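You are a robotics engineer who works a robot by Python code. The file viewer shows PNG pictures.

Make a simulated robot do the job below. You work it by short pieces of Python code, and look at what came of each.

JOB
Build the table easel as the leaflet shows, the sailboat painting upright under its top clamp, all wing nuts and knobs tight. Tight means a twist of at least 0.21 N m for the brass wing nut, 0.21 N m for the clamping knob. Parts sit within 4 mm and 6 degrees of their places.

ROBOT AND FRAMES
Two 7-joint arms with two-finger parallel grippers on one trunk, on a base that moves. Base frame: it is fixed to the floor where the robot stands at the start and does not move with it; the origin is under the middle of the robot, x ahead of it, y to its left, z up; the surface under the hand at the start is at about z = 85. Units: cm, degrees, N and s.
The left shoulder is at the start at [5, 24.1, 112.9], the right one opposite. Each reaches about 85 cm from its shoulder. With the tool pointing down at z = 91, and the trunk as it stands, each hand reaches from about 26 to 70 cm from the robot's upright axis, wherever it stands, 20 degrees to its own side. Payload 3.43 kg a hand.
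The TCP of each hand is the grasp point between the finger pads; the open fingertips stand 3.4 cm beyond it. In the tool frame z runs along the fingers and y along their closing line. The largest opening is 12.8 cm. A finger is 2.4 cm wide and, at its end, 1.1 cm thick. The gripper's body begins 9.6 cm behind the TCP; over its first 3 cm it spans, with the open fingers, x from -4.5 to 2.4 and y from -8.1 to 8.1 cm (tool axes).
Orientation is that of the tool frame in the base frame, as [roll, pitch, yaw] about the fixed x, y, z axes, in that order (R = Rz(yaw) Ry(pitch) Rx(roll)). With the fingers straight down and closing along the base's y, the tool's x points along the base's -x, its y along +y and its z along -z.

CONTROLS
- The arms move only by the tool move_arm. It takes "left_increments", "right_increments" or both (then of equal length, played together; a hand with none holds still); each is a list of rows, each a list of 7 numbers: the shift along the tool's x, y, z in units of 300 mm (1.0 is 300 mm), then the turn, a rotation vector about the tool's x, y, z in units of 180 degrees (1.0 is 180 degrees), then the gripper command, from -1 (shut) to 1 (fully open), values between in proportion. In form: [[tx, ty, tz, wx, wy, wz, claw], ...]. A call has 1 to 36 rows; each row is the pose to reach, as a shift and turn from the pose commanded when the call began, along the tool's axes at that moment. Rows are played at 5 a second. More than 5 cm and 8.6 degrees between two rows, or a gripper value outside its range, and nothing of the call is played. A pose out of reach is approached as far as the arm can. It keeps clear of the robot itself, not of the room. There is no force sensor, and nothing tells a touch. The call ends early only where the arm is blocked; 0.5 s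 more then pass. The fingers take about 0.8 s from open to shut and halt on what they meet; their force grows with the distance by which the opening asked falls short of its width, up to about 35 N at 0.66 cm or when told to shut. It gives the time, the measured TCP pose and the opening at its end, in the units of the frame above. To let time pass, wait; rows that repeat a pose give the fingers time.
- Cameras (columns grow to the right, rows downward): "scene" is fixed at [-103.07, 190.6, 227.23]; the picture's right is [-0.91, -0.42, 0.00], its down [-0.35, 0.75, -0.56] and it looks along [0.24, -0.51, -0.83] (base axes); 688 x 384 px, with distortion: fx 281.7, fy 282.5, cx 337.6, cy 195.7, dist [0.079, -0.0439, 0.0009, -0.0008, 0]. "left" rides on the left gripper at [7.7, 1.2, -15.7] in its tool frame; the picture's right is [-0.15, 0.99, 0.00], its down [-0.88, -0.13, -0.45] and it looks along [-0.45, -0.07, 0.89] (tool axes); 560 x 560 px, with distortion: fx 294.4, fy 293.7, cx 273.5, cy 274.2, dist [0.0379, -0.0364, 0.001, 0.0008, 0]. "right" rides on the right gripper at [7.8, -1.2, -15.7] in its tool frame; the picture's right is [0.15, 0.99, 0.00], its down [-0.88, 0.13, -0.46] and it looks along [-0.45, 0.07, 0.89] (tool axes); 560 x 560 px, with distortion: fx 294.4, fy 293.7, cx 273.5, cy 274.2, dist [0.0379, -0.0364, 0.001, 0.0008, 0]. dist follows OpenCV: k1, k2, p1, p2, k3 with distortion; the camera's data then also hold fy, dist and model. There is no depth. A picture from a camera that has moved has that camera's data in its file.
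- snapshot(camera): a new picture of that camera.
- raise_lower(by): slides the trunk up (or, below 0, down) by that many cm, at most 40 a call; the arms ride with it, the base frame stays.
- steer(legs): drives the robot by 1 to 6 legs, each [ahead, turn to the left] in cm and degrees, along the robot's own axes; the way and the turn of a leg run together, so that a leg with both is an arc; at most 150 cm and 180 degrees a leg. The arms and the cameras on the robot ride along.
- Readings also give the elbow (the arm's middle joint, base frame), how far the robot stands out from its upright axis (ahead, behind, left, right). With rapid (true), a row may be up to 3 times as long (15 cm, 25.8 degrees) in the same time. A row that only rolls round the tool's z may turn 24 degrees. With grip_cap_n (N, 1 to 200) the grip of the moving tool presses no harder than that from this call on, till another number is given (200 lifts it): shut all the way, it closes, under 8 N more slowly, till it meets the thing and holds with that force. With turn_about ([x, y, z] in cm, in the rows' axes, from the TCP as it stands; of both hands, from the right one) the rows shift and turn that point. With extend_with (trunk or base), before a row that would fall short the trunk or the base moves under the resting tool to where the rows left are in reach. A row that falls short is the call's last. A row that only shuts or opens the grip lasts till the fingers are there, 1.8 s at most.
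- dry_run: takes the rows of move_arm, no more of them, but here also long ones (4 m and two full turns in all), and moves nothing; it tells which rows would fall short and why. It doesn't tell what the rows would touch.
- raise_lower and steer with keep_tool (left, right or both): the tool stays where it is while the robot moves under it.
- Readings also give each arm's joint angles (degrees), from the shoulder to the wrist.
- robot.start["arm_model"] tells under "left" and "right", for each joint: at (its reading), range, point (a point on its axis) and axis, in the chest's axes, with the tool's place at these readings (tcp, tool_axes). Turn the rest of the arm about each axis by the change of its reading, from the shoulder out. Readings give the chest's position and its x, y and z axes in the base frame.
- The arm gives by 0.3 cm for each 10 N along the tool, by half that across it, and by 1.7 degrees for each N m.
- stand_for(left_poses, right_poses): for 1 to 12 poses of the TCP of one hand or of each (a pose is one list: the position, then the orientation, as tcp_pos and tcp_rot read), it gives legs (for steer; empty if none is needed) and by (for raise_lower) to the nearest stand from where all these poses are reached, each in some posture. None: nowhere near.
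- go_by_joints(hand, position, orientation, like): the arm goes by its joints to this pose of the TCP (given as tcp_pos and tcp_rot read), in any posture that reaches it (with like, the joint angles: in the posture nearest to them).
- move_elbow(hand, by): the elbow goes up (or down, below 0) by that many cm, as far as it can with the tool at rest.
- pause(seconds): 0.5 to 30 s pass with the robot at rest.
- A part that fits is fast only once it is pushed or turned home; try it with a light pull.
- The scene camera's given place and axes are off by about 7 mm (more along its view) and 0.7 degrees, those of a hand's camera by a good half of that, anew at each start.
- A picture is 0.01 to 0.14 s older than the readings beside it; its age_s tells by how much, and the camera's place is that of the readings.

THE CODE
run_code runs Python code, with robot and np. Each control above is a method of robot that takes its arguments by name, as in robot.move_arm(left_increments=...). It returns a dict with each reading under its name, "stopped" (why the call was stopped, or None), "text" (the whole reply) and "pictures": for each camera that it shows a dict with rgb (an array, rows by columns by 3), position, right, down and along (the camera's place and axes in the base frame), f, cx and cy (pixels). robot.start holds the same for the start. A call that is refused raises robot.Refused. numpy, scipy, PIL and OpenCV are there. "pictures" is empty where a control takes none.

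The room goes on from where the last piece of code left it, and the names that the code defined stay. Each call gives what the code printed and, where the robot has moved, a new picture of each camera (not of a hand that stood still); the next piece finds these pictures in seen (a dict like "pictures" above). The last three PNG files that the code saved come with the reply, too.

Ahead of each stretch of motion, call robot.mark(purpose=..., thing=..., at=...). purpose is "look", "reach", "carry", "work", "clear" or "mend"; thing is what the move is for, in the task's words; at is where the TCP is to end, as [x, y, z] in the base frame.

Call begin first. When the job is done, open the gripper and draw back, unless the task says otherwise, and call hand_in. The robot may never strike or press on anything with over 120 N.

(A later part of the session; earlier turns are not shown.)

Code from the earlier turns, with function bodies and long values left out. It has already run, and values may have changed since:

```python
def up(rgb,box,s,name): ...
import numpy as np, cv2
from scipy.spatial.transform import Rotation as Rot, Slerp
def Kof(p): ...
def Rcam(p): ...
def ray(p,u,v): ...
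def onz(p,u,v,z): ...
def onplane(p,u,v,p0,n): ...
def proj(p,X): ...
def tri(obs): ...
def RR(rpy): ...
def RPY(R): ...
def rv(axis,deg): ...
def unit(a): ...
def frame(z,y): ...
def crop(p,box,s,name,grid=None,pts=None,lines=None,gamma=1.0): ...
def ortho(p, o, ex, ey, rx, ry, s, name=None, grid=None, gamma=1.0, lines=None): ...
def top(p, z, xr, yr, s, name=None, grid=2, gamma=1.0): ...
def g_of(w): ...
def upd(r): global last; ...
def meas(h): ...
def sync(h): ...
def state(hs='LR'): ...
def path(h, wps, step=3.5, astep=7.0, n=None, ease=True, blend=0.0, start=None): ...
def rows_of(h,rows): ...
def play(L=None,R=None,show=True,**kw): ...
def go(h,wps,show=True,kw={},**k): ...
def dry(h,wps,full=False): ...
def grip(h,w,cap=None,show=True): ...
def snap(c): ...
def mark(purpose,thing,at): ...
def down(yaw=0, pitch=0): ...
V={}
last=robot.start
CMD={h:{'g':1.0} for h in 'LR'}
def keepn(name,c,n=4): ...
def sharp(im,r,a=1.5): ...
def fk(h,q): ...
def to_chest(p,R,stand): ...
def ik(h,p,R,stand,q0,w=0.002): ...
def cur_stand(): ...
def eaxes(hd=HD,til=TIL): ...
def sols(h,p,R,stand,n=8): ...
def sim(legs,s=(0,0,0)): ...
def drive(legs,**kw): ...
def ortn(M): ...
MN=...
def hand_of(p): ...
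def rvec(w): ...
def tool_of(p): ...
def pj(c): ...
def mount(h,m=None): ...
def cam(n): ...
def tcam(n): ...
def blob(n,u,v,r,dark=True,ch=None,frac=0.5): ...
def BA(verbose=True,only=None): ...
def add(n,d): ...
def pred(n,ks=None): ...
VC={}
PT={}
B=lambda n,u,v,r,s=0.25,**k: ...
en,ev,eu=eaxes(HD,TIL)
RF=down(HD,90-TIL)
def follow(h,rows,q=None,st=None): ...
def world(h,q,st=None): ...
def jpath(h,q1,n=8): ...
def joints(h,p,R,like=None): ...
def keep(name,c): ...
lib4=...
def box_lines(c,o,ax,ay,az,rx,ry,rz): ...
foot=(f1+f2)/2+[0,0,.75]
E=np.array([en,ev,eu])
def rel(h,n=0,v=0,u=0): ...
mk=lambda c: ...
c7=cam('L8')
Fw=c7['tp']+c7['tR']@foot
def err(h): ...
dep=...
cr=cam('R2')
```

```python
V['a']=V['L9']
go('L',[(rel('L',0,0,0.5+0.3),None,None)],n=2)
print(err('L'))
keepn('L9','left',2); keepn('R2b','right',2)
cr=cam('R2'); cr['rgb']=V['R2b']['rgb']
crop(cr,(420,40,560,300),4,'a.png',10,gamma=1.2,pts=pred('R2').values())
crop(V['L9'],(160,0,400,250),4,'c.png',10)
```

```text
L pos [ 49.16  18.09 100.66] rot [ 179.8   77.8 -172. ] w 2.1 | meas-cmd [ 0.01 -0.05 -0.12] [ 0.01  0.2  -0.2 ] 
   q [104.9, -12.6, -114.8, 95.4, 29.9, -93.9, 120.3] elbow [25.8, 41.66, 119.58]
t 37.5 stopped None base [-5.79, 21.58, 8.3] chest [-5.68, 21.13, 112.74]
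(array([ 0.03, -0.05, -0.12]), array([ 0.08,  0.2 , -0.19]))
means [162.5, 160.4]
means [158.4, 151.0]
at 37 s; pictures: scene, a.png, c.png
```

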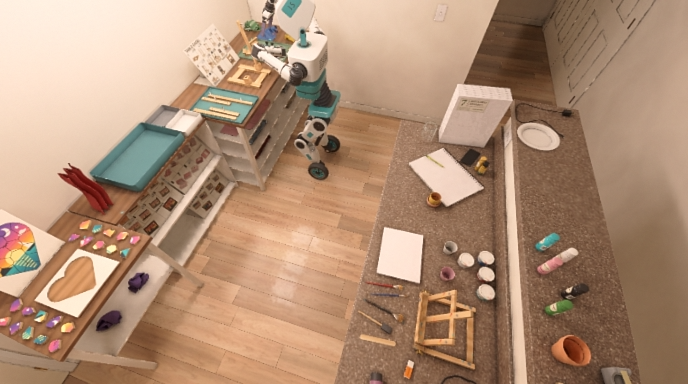

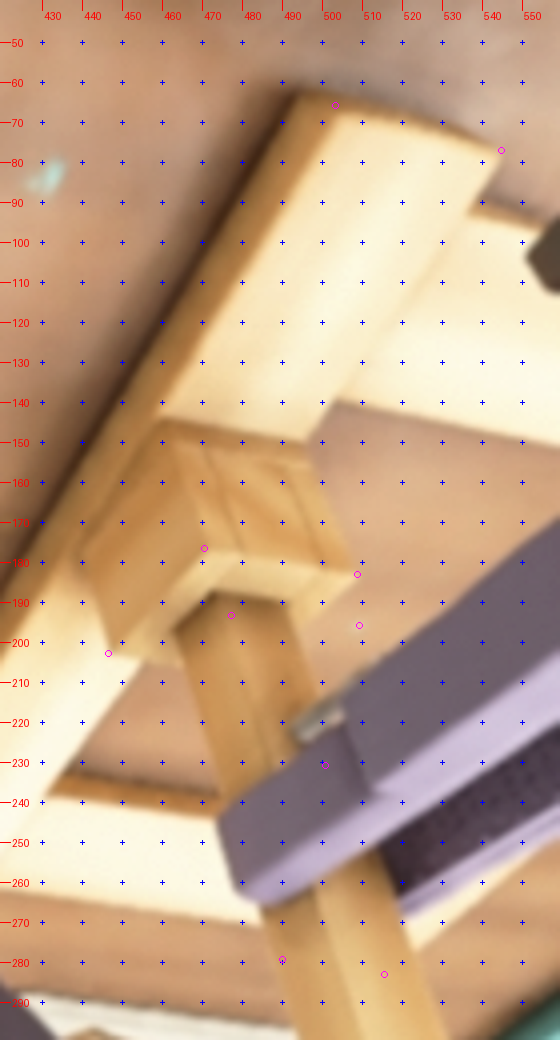

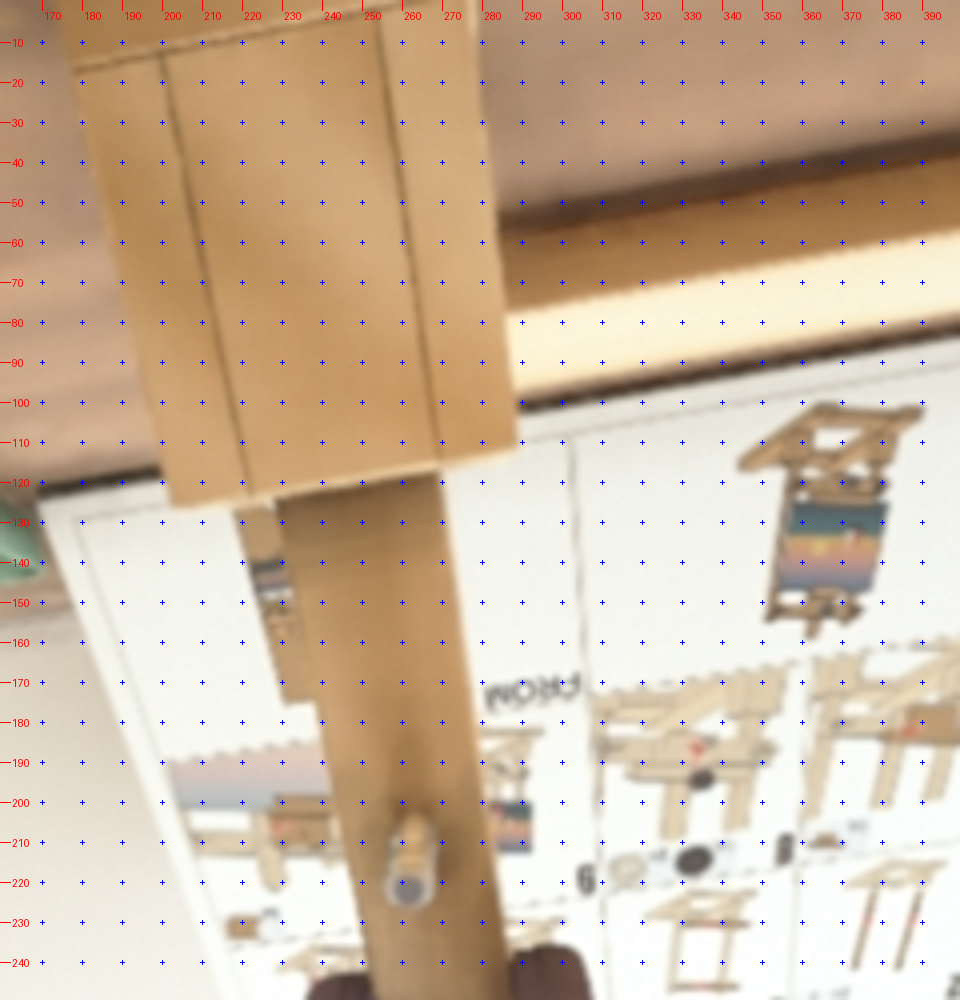

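```python
go('L',[(rel('L',0,0,-0.55),None,None)],n=2); print(err('L'))
def edges(c,A,Bp,z,nrm,w=0.5,n=25,sign=0,ch=(1,0,-.3)):
    # along the segment A-B on plane, the offset (cm along nrm) of the strongest step
    A=np.array(A,float);Bp=np.array(Bp,float); g=(c['rgb'].astype(np.float32)@np.array(ch,np.float32)); out=[]
    o=np.linspace(-w,w,81)
    for t in np.linspace(0,1,n):
        X=A+(Bp-A)*t+o[:,None]*np.array(nrm); uv=proj(c,X).astype(np.float32)
        s=cv2.remap(g,uv[None,:,0],uv[None,:,1],cv2.INTER_CUBIC)[0]; d=np.gradient(cv2.GaussianBlur(s[None],(0,0),2)[0])
        d=np.abs(d) if sign==0 else d*sign
        k=np.argmax(d); m=np.clip(d-0.6*d[k],0,None)*(np.abs(np.arange(81)-k)<14); out.append((m*o).sum()/m.sum())
    return np.array(out)
def slat(c,A,Bp,hw,**k):
    A=np.array(A,float);Bp=np.array(Bp,float); d=unit(Bp-A); nl=np.array([-d[1],d[0],0])
    l=edges(c,A+nl*hw,Bp+nl*hw,0,nl,sign=-1,**k); r=edges(c,A-nl*hw,Bp-nl*hw,0,nl,sign=1,**k)
    t=np.linspace(0,1,len(l)); m=(l+r)/2; pf=np.polyfit(t,m,1); ok=np.abs(m-np.polyval(pf,t))<0.06; pf=np.polyfit(t[ok],m[ok],1)
    A2=A+nl*pf[1];B2=Bp+nl*(pf[0]+pf[1]); print('width',round(2*hw+np.median(l-r),2),'heading',round(np.degrees(np.arctan2(*(B2-A2)[1::-1])),2),A2,B2,ok.sum()); return A2,B2
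b2=(PT['u2l']+PT['u2r'])/2; d2=unit([np.cos(np.radians(9.8)),np.sin(np.radians(9.8)),0])
for n in ['L2','L3']: A2,B2=slat(cam(n),b2+d2*.5,b2+d2*31,1.08,w=.35)
A2,B2=slat(cam('L5'),b2+d2*4.5,b2+d2*15,1.08,w=.35)
print(b2)
```

```text
L pos [ 49.03  18.04 100.27] rot [ 179.8   78.  -172. ] w 2.1 | meas-cmd [-0.01 -0.08  0.03] [ 0.04  0.01 -0.2 ] 
   q [104.5, -12.8, -115.1, 95.2, 29.5, -94.2, 120.6] elbow [26.07, 41.34, 119.51]
t 38.2 stopped None base [-5.79, 21.58, 8.3] chest [-5.72, 21.14, 112.75]
(array([-0.03, -0.08,  0.02]), array([ 0.08, -0.  , -0.19]))
width 2.3 heading 10.14 [31.53 56.35 86.96] [61.56 61.72 86.96] 25
width 2.3 heading 10.23 [31.55 56.28 86.96] [61.56 61.7  86.96] 25
width 2.2 heading 10.9 [35.49 56.93 86.96] [45.81 58.92 86.96] 16
[31.04 56.26 86.96]
at 38 s; pictures: scene
```

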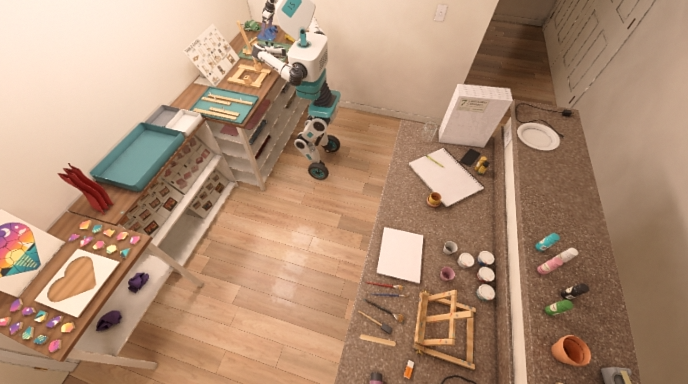

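```python
def sock_edge(n):
    g=V[n]['rgb'].astype(float).mean(2); col=cv2.GaussianBlur(g,(0,0),.7)[100:175,245:256].mean(1); d=np.gradient(col); k=np.argmin(d); w=np.clip(-d[k-2:k+3],0,None); return round(100+k-2+(w*np.arange(5)).sum()/w.sum(),2)
keepn('tmp','left',2); print(sock_edge('a'),sock_edge('L9'),sock_edge('tmp'))
dep=4.24
for s in (0.3,0.3,0.3):
    go('L',[(rel('L',0,0,-s),None,None)],n=2,show=False); dep+=s
    e,a=err('L'); keepn('tmp','left',2); st=blob('tmp',262,222,7)
    print(round(dep,2),e,a,st,sock_edge('tmp'),last['stopped'],meas('L')[0])
    if e[2]>0.4 or last['stopped'] or st[1]>225: break
crop(V['tmp'],(160,0,400,250),4,'c.png',10)
```

```text
means [154.5, 164.3]
126.69 120.64 126.27
means [162.8, 168.9]
4.54 [-0.18  0.03  0.56] [-0.02 -0.4  -0.2 ] (261.75, 222.2) 126.62 None [ 48.91  18.13 100.53]
at 39 s; pictures: scene, c.png
```

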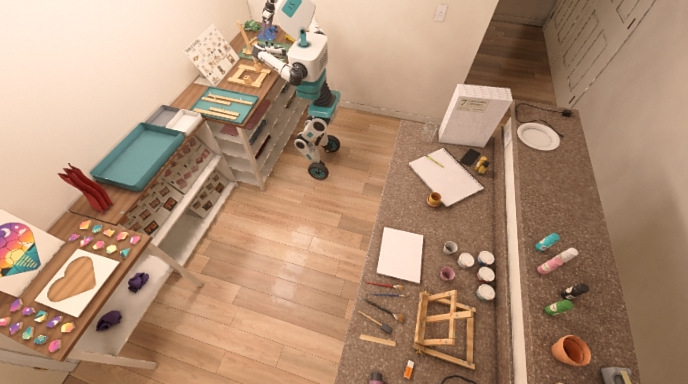

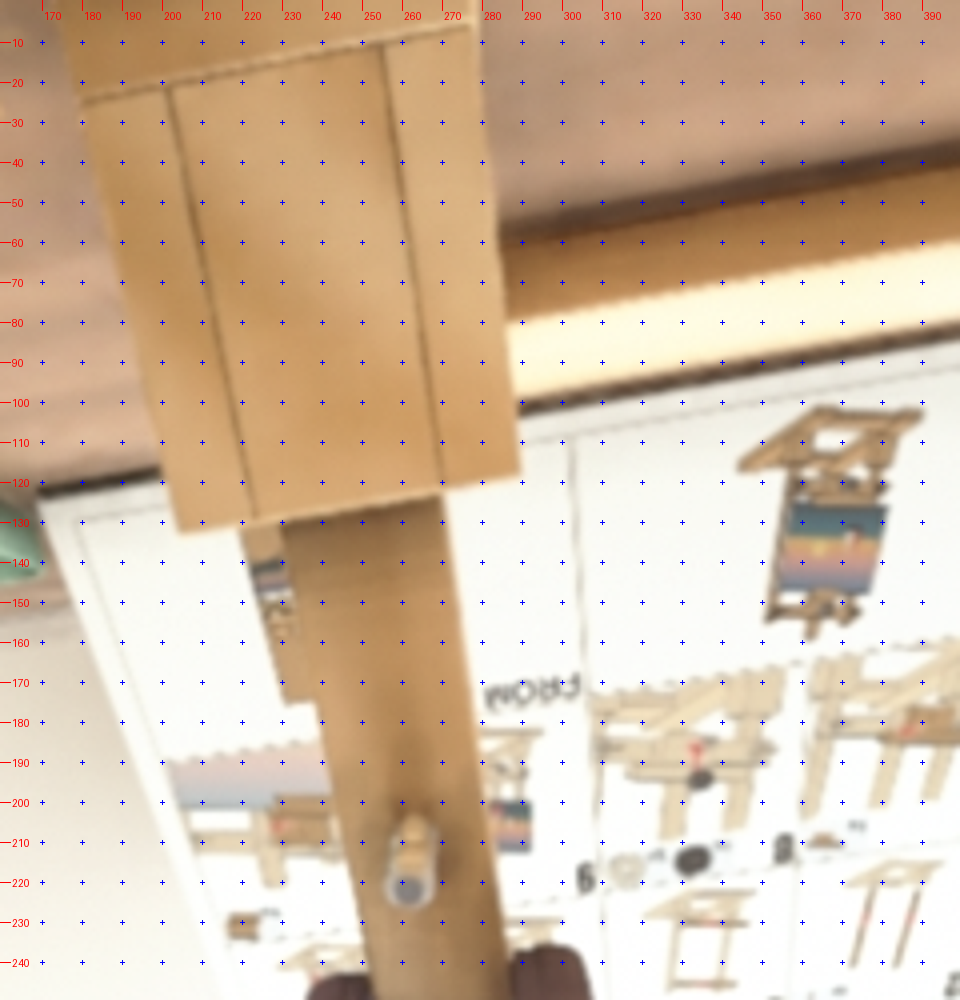

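```python
mark('clear','upright',rel('L',-7,0,0.5))
d2=unit([np.cos(np.radians(10.2)),np.sin(np.radians(10.2)),0]); b2=np.array([31.05,56.22,86.96])
gp=b2+d2*11.5; gp[2]=89.35; print(gp)
p1=rel('L',0,0,0.45)
play(L=[(p1,RF,-1),(p1,RF,g_of(3.6)),(p1,RF,g_of(3.6)),(p1,RF,g_of(3.6))],show=False)
go('L',[(p1-en*7,None,None)],show=False,n=4)
keepn('L10','left',3)
mark('reach','second upright',gp)
go('L',[([40.5,32,103],down(9,62),None),([41,50,101],down(10,25),None),(gp+[0,0,7],down(10.2),None),(gp+[0,0,2.2],None,None)],blend=.8)
keepn('L11','left',3); keepn('R2b','right',3)
crop(V['L11'],(170,0,400,400),3.4,'a.png',10,pts=pred('L11').values(),gamma=1.5)
crop(V['L10'],(150,60,560,400),3.4,'b.png',10,pts=pred('L10').values(),gamma=1.2)
```

```text
[42.37 58.26 89.35]
means [151.5, 155.7, 165.8]
L pos [42.29 58.3  91.45] rot [-180.     0.1 -169.9] w 3.61 | meas-cmd [-0.08  0.04 -0.1 ] [ 0.02 -0.1  -0.1 ] 
   q [103.2, 47.1, -106.0, 83.8, 99.6, -84.8, 37.1] elbow [14.8, 70.38, 117.73]
t 45.2 stopped None base [-5.79, 21.58, 8.3] chest [-5.63, 21.33, 112.76]
means [167.1, 165.6, 164.3]
means [154.8, 164.1, 161.6]
at 45 s; pictures: scene, left, a.png, b.png
```

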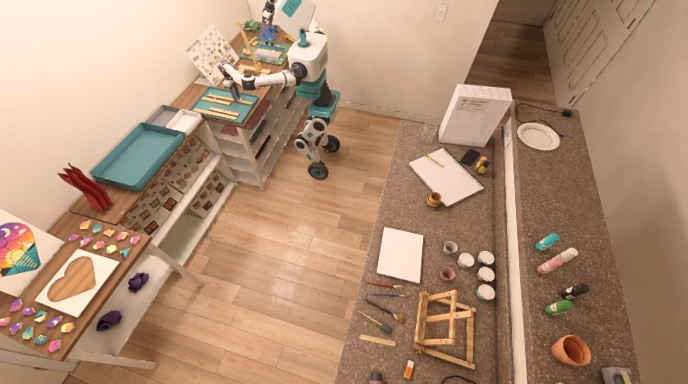

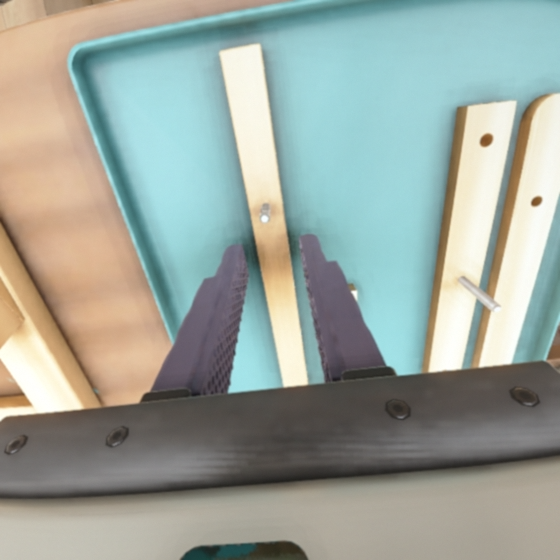

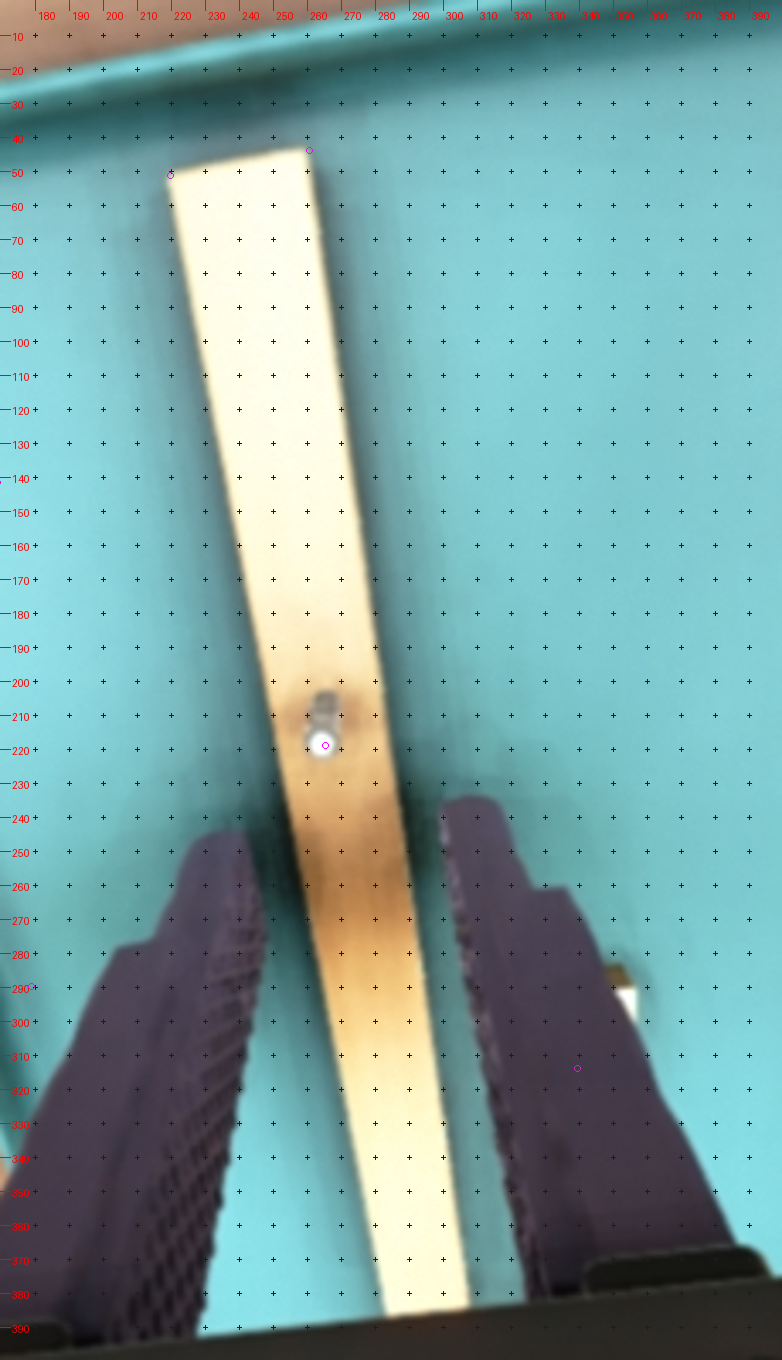

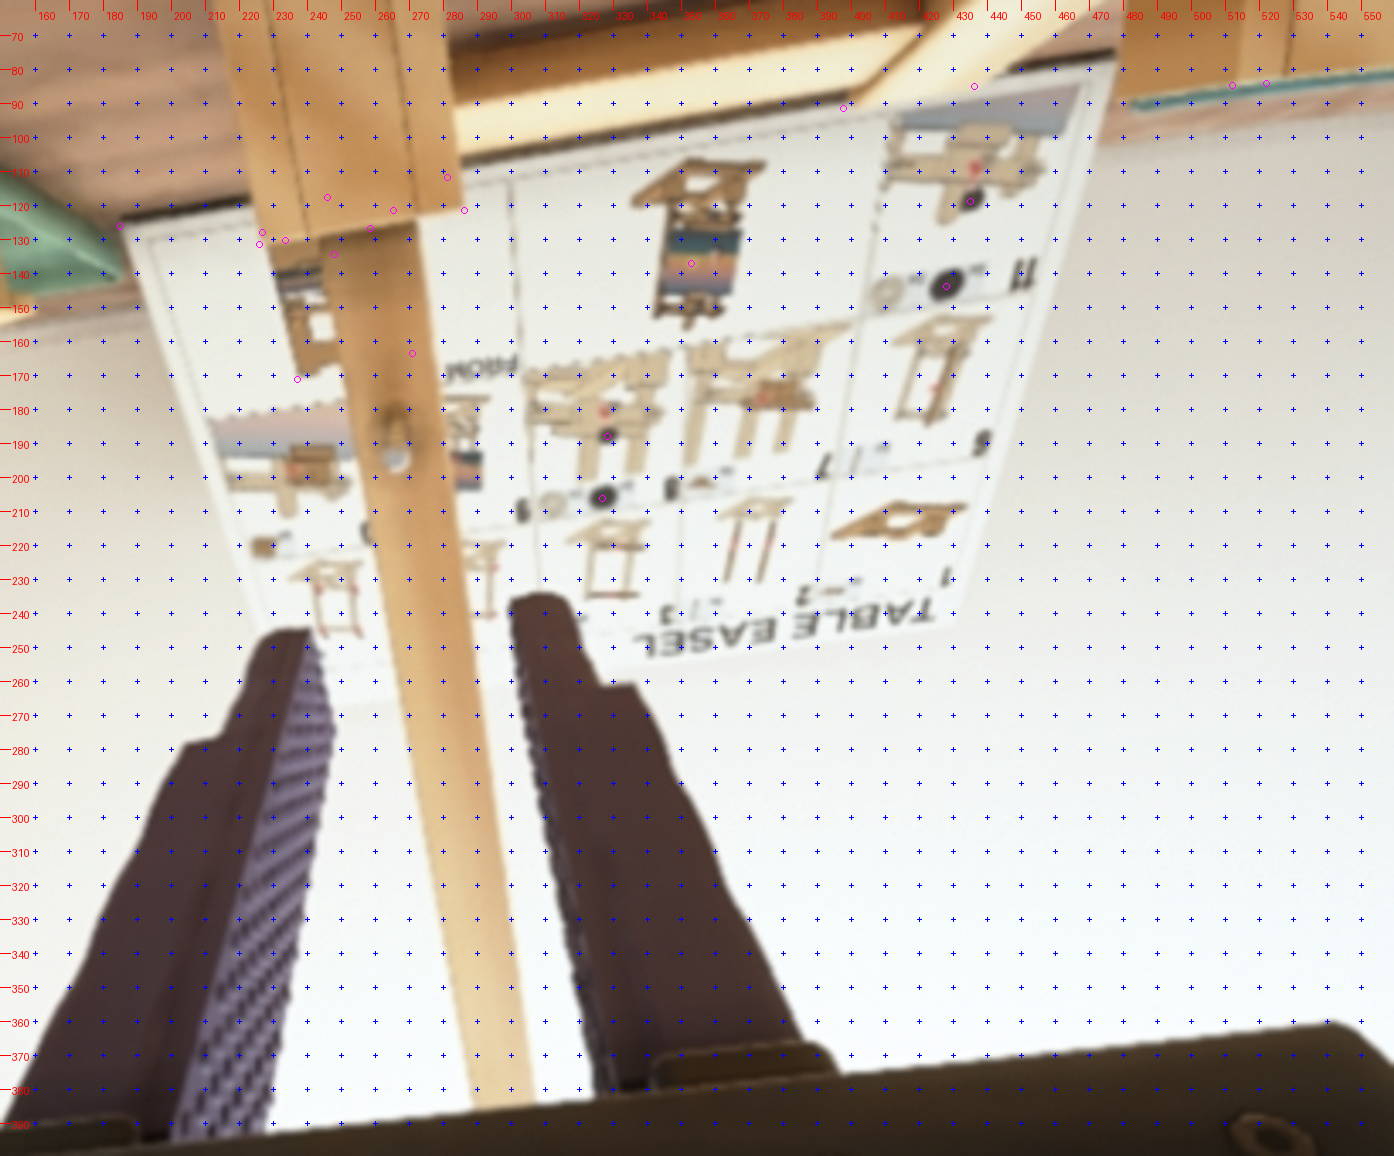

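```python
add('L11',{'u2l':(261,42.3),'u2r':(219,50.3),'u2s':B('L11',264,218.3,7,.4,dark=False,ch=[0,0,1]),'c2n':B('L11',486,140,11),'mn':B('L11',536.5,201,9)})
add('L10',{k:B('L10',*pred('L10')[k],r) for k,r in (('lk',6),('lK',8),('l8',6),('l8s',4.5))}); add('L10',{'sRfi':(285.5,121),'lcR':(185,124.5)})
go('L',[(gp,None,None)],n=3,show=False)
grip('L',0)
keepn('L12','left',3)
pr=pred('L12'); print({k:v.round(1).tolist() for k,v in pr.items()})
crop(V['L12'],(170,0,400,400),3.4,'a.png',10,pts=pr.values(),gamma=1.5)
```

```text
L pos [42.44 58.16 89.35] rot [-179.9    0.1 -169.9] w 2.11 | meas-cmd [ 0.07 -0.1   0.  ] [-0.08 -0.12 -0.1 ] 
   q [100.7, 46.9, -106.2, 83.9, 98.2, -82.4, 37.5] elbow [14.79, 70.16, 116.45]
t 46.9 stopped None base [-5.79, 21.58, 8.3] chest [-5.62, 21.33, 112.75]
means [172.6, 159.1, 156.6]
{'c1n': [347.1, 329.2], 'c2n': [515.4, 139.8], 'u1l': [157.1, 140.1], 'u1r': [116.8, 146.5], 'u1s': [169.2, 306.2], 'u2l': [261.4, 27.5], 'u2r': [214.1, 36.0], 'u2s': [266.3, 228.1]}
at 47 s; pictures: scene, left, a.png
```

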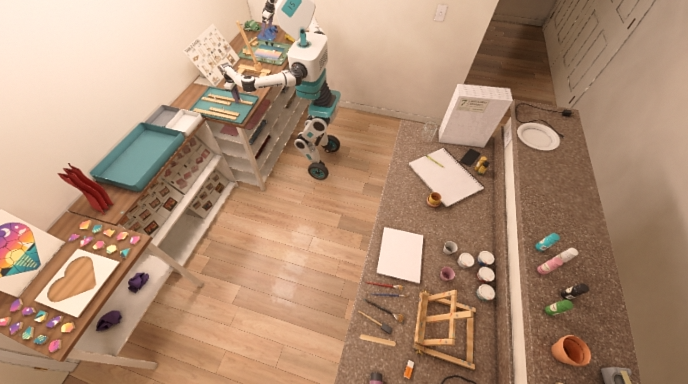

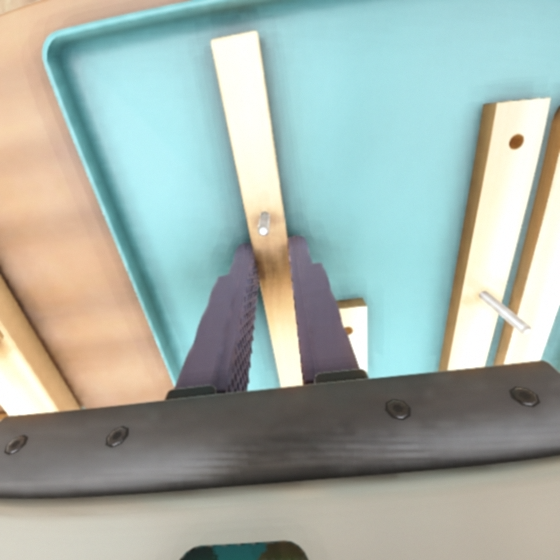

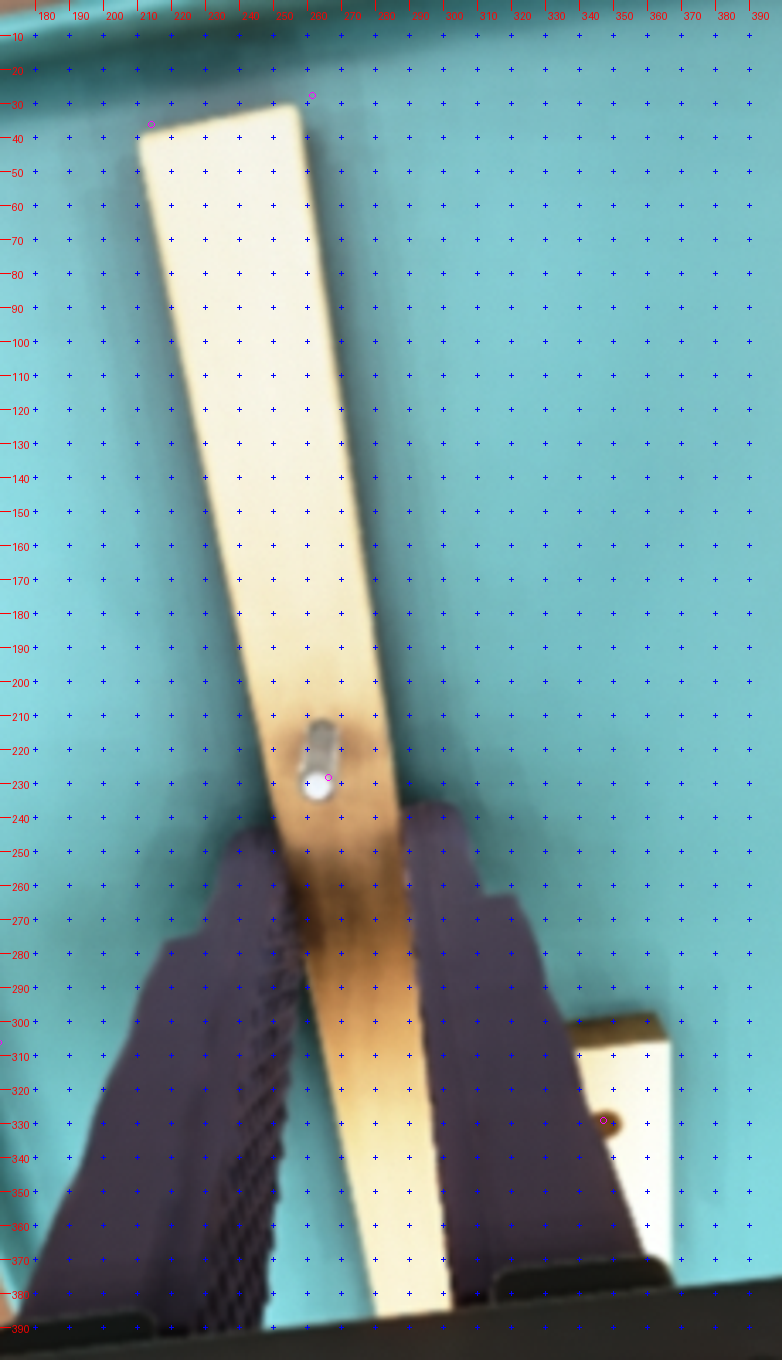

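```python
add('L12',{'c2n':B('L12',516,141.5,12),'c1n':(347.7,330,.6)})
def tool_cam(p):
    h=hand_of(p); R2=Rcam(p)@MN[h][1].T; return p['position']-R2@MN[h][0],R2
ns=[n for n in V if 'cp' in V[n] and n not in('a','tmp','R2b','L9')]
D=np.array([[*(V[n]['tp']-V[n]['cp']),*(tool_cam(V[n])[0]-V[n]['cp']),*(Rot.from_matrix(V[n]['tR']@V[n]['cR'].T).as_rotvec()*57.3),*(Rot.from_matrix(tool_cam(V[n])[1]@V[n]['cR'].T).as_rotvec()*57.3)] for n in ns])
for n,d in zip(ns,D): print(n,d)
print('var read',(D[:,:3]**2).mean()**.5,'cam',(D[:,3:6]**2).mean()**.5,'cov',(D[:,:3]*D[:,3:6]).mean())
print('rot read',(D[:,6:9]**2).mean()**.5,'cam',(D[:,9:]**2).mean()**.5,'cov',(D[:,6:9]*D[:,9:]).mean())
```

```text
leaf1 [ 0.    0.01  0.07 -0.01 -0.04  0.02 -0.04  0.2  -0.1   0.01  0.21 -0.18]
L1 [-0.02  0.08  0.08 -0.07 -0.12  0.13 -0.   -0.3  -0.2  -0.02 -0.24 -0.2 ]
R2 [-0.01 -0.01 -0.02  0.06  0.03 -0.1   0.18  0.03  0.07  0.12 -0.05  0.07]
L3 [-0.06 -0.   -0.07 -0.1   0.13  0.09 -0.   -0.   -0.   -0.06 -0.06  0.06]
L4 [-0.08  0.07  0.14 -0.03 -0.01  0.1   0.08  0.12 -0.1   0.16  0.12 -0.12]
L5 [-0.07 -0.13 -0.06 -0.1  -0.04 -0.03  0.1   0.02 -0.1   0.08 -0.02 -0.06]
L6 [-0.02 -0.26  0.05 -0.27 -0.16  0.12  0.16  0.22 -0.02  0.09  0.17 -0.21]
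L7 [ 0.02  0.09 -0.02 -0.02  0.04  0.17  0.12  0.02 -0.21  0.19  0.11 -0.23]
L8 [-0.07 -0.14  0.03 -0.04  0.03  0.23  0.14  0.22 -0.22  0.17  0.22 -0.14]
L10 [-0.01  0.04 -0.1  -0.13  0.08 -0.02 -0.22  0.07 -0.38 -0.17  0.13 -0.29]
L11 [-0.08  0.04 -0.1  -0.17 -0.06  0.1   0.02 -0.1  -0.1  -0.06 -0.07 -0.13]
L12 [ 0.07 -0.1   0.    0.08 -0.12 -0.06 -0.08 -0.12 -0.1  -0.06 -0.23 -0.02]
var read 0.0809510740271807 cam 0.1051604371925536 cov 0.0032655032556834873
rot read 0.14616371243286705 cam 0.14503468324592925 cov 0.01916413747849619
at 47 s; pictures: none, as the robot has not moved
```

```python
lib4=lib4.replace("return 0.65*p['tp']+0.35*p2,R","""pm=0.7*p['tp']+0.3*p2
    if 'cp' in p and not p.get('loaded') and np.linalg.norm(pm-p['cp'])<0.3: pm=0.6*pm+0.4*p['cp']
    return pm,R""").replace("np.array([.05]*3+[.1]*3)","np.array([.045]*3+[.045]*3)")
open('lib4.py','w').write(lib4); exec(lib4)
BA(only=['sock','u2','c','m'])
c=cam('L12'); zt=c['tp'][2]-PT['u2l'][2]; t=tcam('L12')
f1,f2=onz(t,210.7,38.8,zt),onz(t,256.7,30,zt); print(zt,f1,f2)
foot=(f1+f2)/2+[0,0,.75]
sL=PT['sockL']; tg=sL+eu*0.5-RF@foot; print(tg)
mark('carry','second upright',tg-eu*4.5)
p0=CMD['L']['p']
go('L',[(p0+[0,0,4],down(10,3),None),(p0+[0,-1,13],down(10,30),None),([45,47,107.5],down(9,64),None),(tg+eu*3,RF,None),(tg,RF,None)],blend=0.7)
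keepn('L13','left',3); keepn('R2b','right',3)
pr=pred('L13'); print({k:v.round(1).tolist() for k,v in pr.items()})
c7=cam('L13'); Fw=c7['tp']+c7['tR']@foot; print('foot rel socket (n,v,u)',E@(Fw-PT['sockL']))
mk=lambda c:box_lines(c,Fw,*c7['tR'].T,(0,-12),(-1.05,1.05),(-.75,.75))+box_lines(c,PT['sockL'],en,ev,eu,(-.8,.8),(-1.12,1.12),(0,0))+box_lines(c,PT['sockL'],en,ev,eu,(-2,2),(-2.13,2.13),(0,0))
crop(c7,(170,0,300,70),10,'b.png',10,lines=mk(c7))
crop(c7,(170,0,300,70),10,'c.png',10)
```

```text
rms px 0.19 finger [1.16 0.05 3.23] res [ 0.25 -0.    0.16  0.31  0.14 -0.22  0.06 -0.14  0.04 -0.18 -0.08 -0.01  0.22  0.24 -0.39 -0.36 -0.24 -0.    0.04  0.02 -0.01  0.06]
L [-0.15  0.09  1.12  0.2   0.05  0.21] [0.04 0.02 0.04 0.05 0.06 0.05]
R [-0.16  0.32  0.47 -0.08  0.04 -0.23] [0.05 0.03 0.06 0.07 0.09 0.05]
  R0 [-0.02  0.02  0.01  0.02  0.01  0.01]
  R1 [ 0.01  0.06  0.02  0.03 -0.01  0.01]
  R2 [ 0.05 -0.03 -0.01 -0.03 -0.   -0.03]
  leaf1 [-0.04 -0.   -0.06  0.01  0.02 -0.  ]
c1f [66.64 66.84 86.6 ] [0.07 0.05 0.06]
c1n [47.93 63.69 86.6 ] [0.04 0.03 0.06]
c2f [53.92 73.7  86.6 ] [0.05 0.06 0.06]
c2n [35.16 70.83 86.6 ] [0.04 0.04 0.06]
mf [63.27 79.71 86.48] [0.17 0.13 0.17]
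mn [38.71 75.56 86.4 ] [0.04 0.07 0.09]
sockL [47.81 37.07 92.15] [0.04 0.02 0.05]
sockR [50.56 18.33 92.16] [0.04 0.03 0.05]
u2l [30.87 57.36 86.9 ] [0.04 0.03 0.06]
u2r [31.25 55.18 86.9 ] [0.04 0.03 0.06]
u2s [39.4  57.74 89.71] [0.04 0.03 0.07]
2.4076363931291667 [11.49 -1.14  2.41] [11.49  1.    2.41]
[ 47.21  37.05 104.54]
L pos [ 47.14  36.98 104.59] rot [-179.    77.9 -170.7] w 2.11 | meas-cmd [-0.07 -0.07  0.05] [-0.22  0.07 -0.08] 
   q [101.9, 27.8, -109.0, 126.4, 14.3, -93.0, 108.3] elbow [21.53, 62.3, 118.24]
t 50.5 stopped None base [-5.79, 21.58, 8.3] chest [-5.69, 21.27, 113.0]
means [160.4, 154.7, 155.8]
means [163.9, 157.5, 160.5]
{'bLi': [231.3, 67.0], 'bLo': [276.8, 58.6], 'bRi': [96.2, 92.5], 'bRo': [55.6, 100.4], 'c1f': [492.8, 39.2], 'sLfi': [179.3, 19.6], 'sockL': [234.6, 25.0], 'lK': [310.2, 134.9], 'la1': [94.3, 166.0], 'la2': [133.3, 157.6], 'la3': [108.0, 106.8], 'la4': [64.8, 115.2], 'lab': [92.6, 122.6], 'lcR': [16.7, 114.2], 'lk': [310.8, 104.8], 'lsun': [219.4, 126.5], 'l8': [213.8, 207.2], 'l8s': [208.9, 186.1]}
foot rel socket (n,v,u) [-0.09 -0.06  0.54]
at 51 s; pictures: scene, left, b.png, c.png
```

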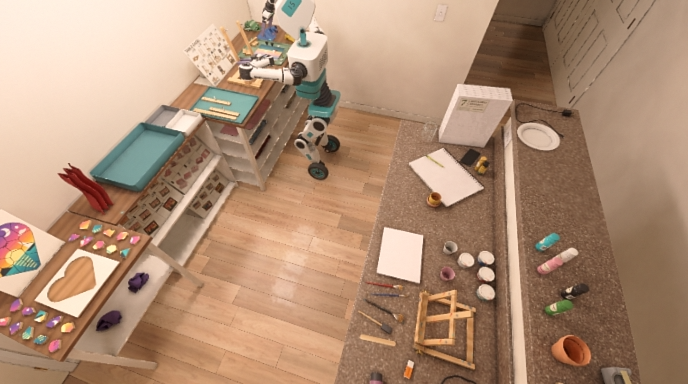

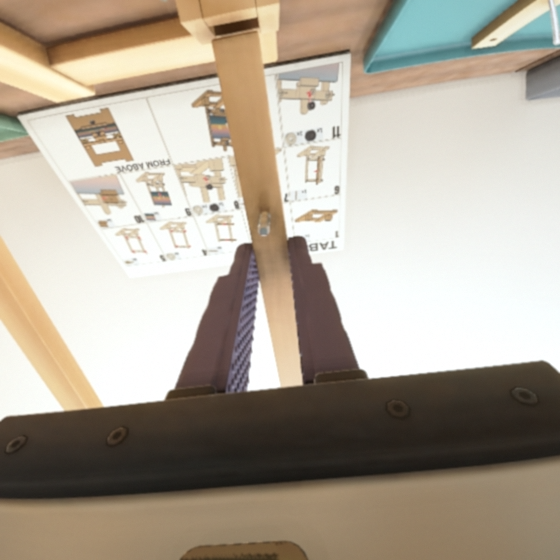

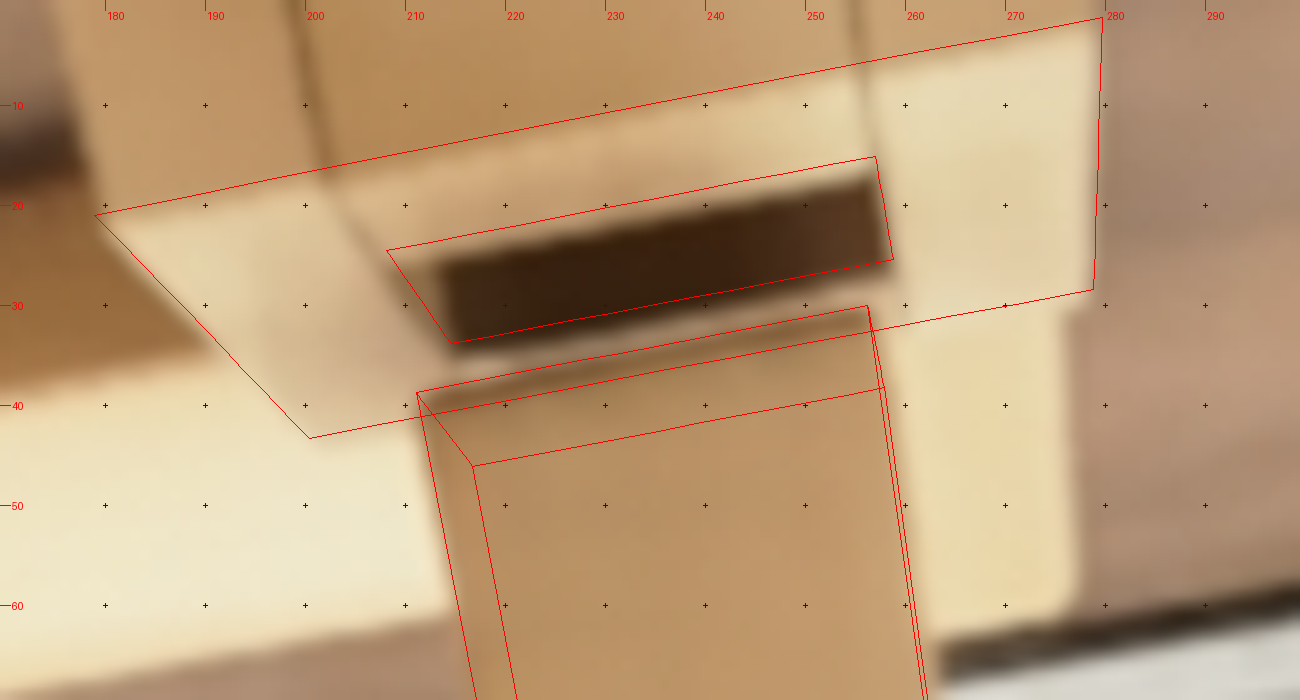

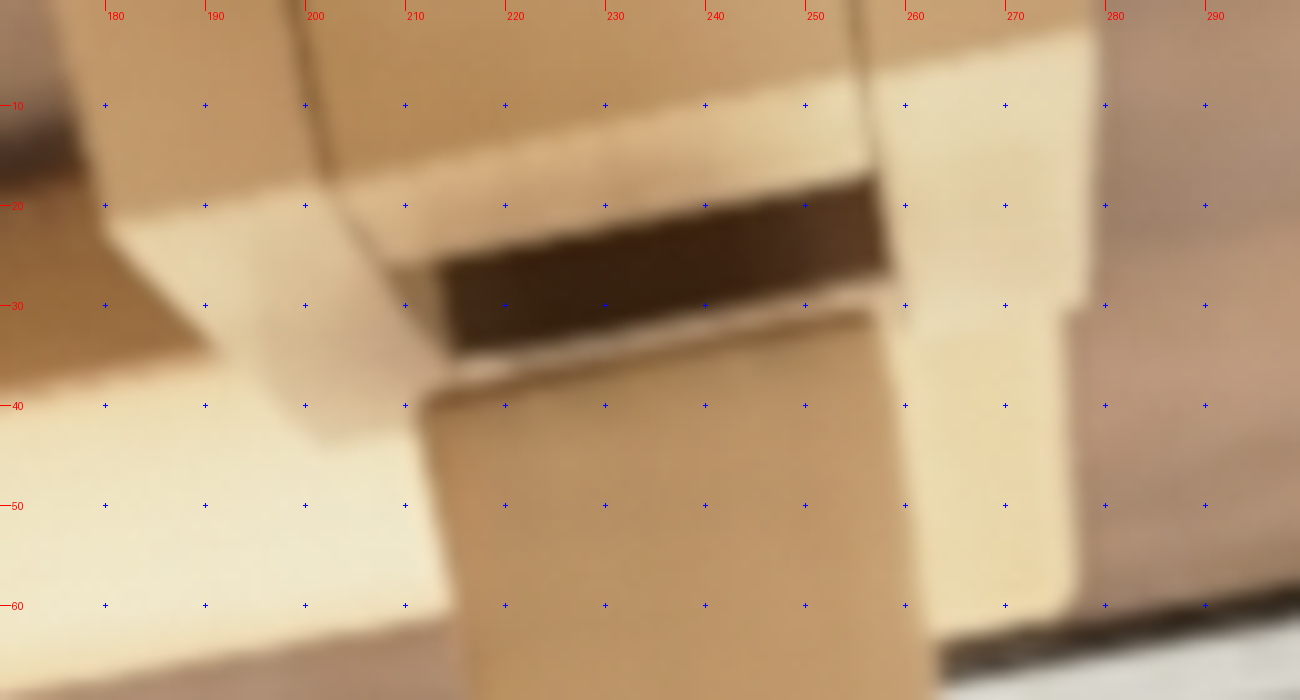

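```python
add('L13',{k:B('L13',*pr[k],r) for k,r in (('lk',7),('lK',9),('l8',7),('l8s',5))}); add('L13',{'sLfi':(179.5,22),'sLfo':(279.7,1.8)})
mark('work','second upright',rel('L',0,0,-4.6))
go('L',[(rel('L',0.0,0.03,-1.0),None,None)],n=3,ease=False,show=False); e,a=err('L'); print(e,a)
if e[2]<0.25:
    go('L',[(rel('L',0.0,0.0,-3.2),None,None),(rel('L',0.0,0.0,-3.85),None,None)],n=8,show=False); print(err('L'))
keepn('L14','left',3); V['L14']['loaded']=True
crop(V['L14'],(160,0,400,250),4,'c.png',10); print(sock_edge('L14'),blob('L14',263,230,7))
```

```text
[ 0.   -0.05  0.06] [-0.17  0.1  -0.12]
(array([ 0.11, -0.16,  0.24]), array([ 0.14, -0.1 , -0.08]))
means [170.8, 161.4, 156.2]
135.29 (261.67, 230.76)
at 53 s; pictures: scene, left, c.png
```

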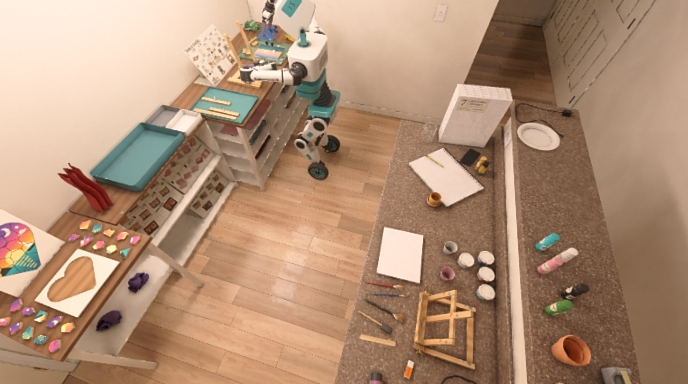

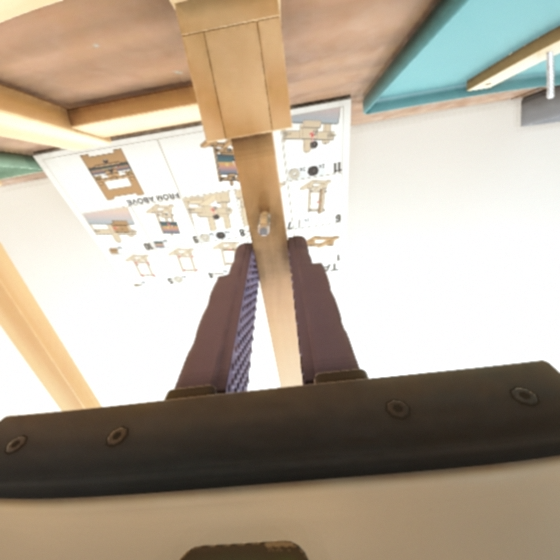

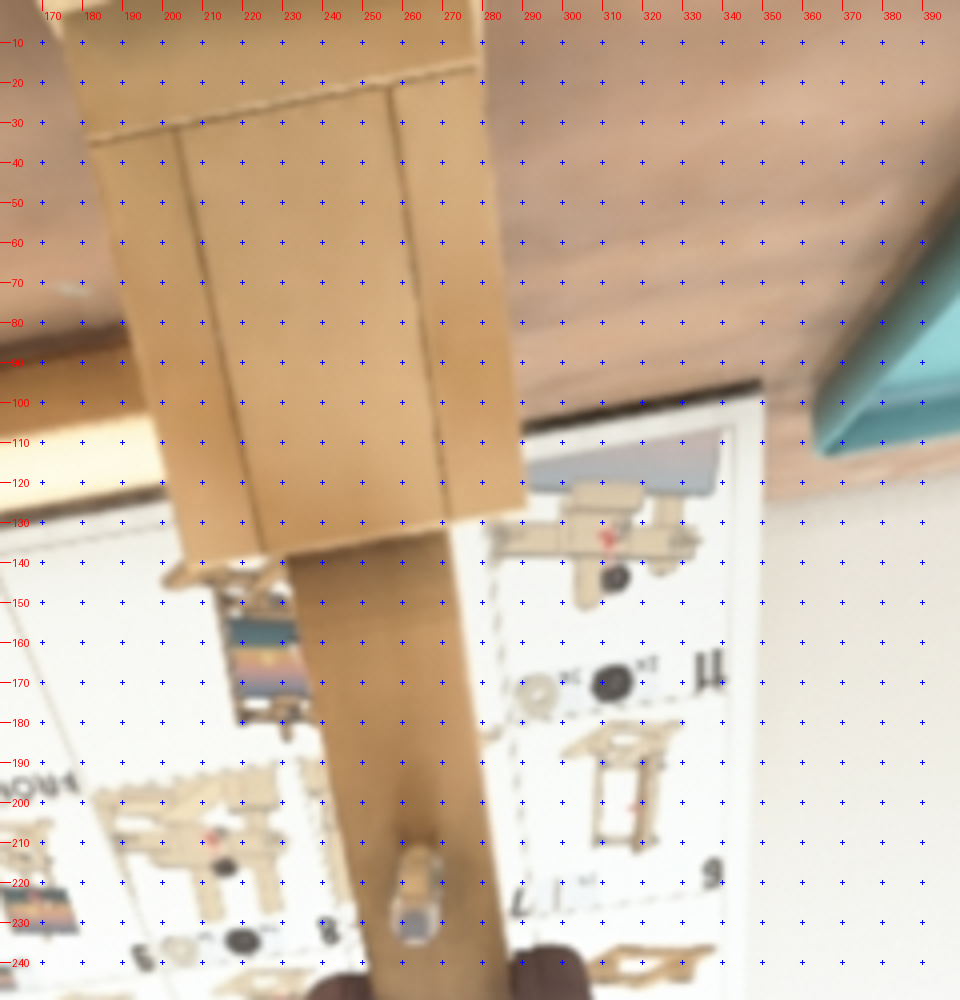

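```python
mark('clear','second upright',rel('L',-9,0,0.3))
p1=rel('L',0,0,0.3)
play(L=[(p1,RF,-1),(p1,RF,g_of(4.2)),(p1,RF,g_of(4.2)),(p1,RF,g_of(4.2))]+path('L',[(p1-en*11+ev*1+eu*1,RF,g_of(4.2))],start=(p1,RF,g_of(4.2))))
keepn('L15','left',3); keepn('R2b','right',3)
CC=(PT['sockL']+PT['sockR'])/2; print(CC, np.degrees(np.arctan2(*(PT['sockL']-PT['sockR'])[:2]*[-1,1])))
q=np.array(last['left_joint angles'])
for sgn in (1,-1):
  for u in (4.5,29.5):
    Rm=RF@rv([0,0,1],90*sgn); print(sgn,u,Rm[:,0],ik('L',CC+eu*u-en*5,Rm,cur_stand(),q))
crop(V['L15'],(0,60,400,420),3.5,'a.png',10,pts=pred('L15').values(),gamma=1.2)
```

```text
L pos [ 36.81  36.49 103.16] rot [ 179.1   78.2 -172.4] w 4.2 | meas-cmd [ 1.13  0.1  -0.19] [ 0.21 -0.17  0.08] 
   q [99.0, 23.1, -110.6, 144.0, 13.1, -115.1, 114.8] elbow [22.87, 60.45, 116.78]
t 56.0 stopped None base [-5.79, 21.58, 8.3] chest [-5.68, 21.24, 112.98]
means [152.8, 160.6, 166.8]
means [156.8, 162.8, 170.5]
[49.18 27.7  92.15] 8.360944251699664
1 4.5 [-0.15  0.99 -0.  ] (array([ 112.15,   -6.03, -127.89,  115.01,   29.99,  -95.67,   47.96]), np.float64(0.0009608368188069783))
1 29.5 [-0.15  0.99 -0.  ] (array([ 129.11,   10.36, -102.91,  103.93,   47.7 ,  -82.8 ,   10.95]), np.float64(0.0019048375765357139))
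-1 4.5 [ 0.15 -0.99 -0.  ] (array([  60.76,   10.71,  -85.83,  115.  ,  -16.84, -102.6 ,  172.  ]), np.float64(0.0010896043420795508))
-1 29.5 [ 0.15 -0.99 -0.  ] (array([  92.96,    6.99,  -66.73,  103.9 ,   16.89, -103.07,  159.78]), np.float64(0.0006147048423878744))
at 56 s; pictures: scene, left, a.png
```

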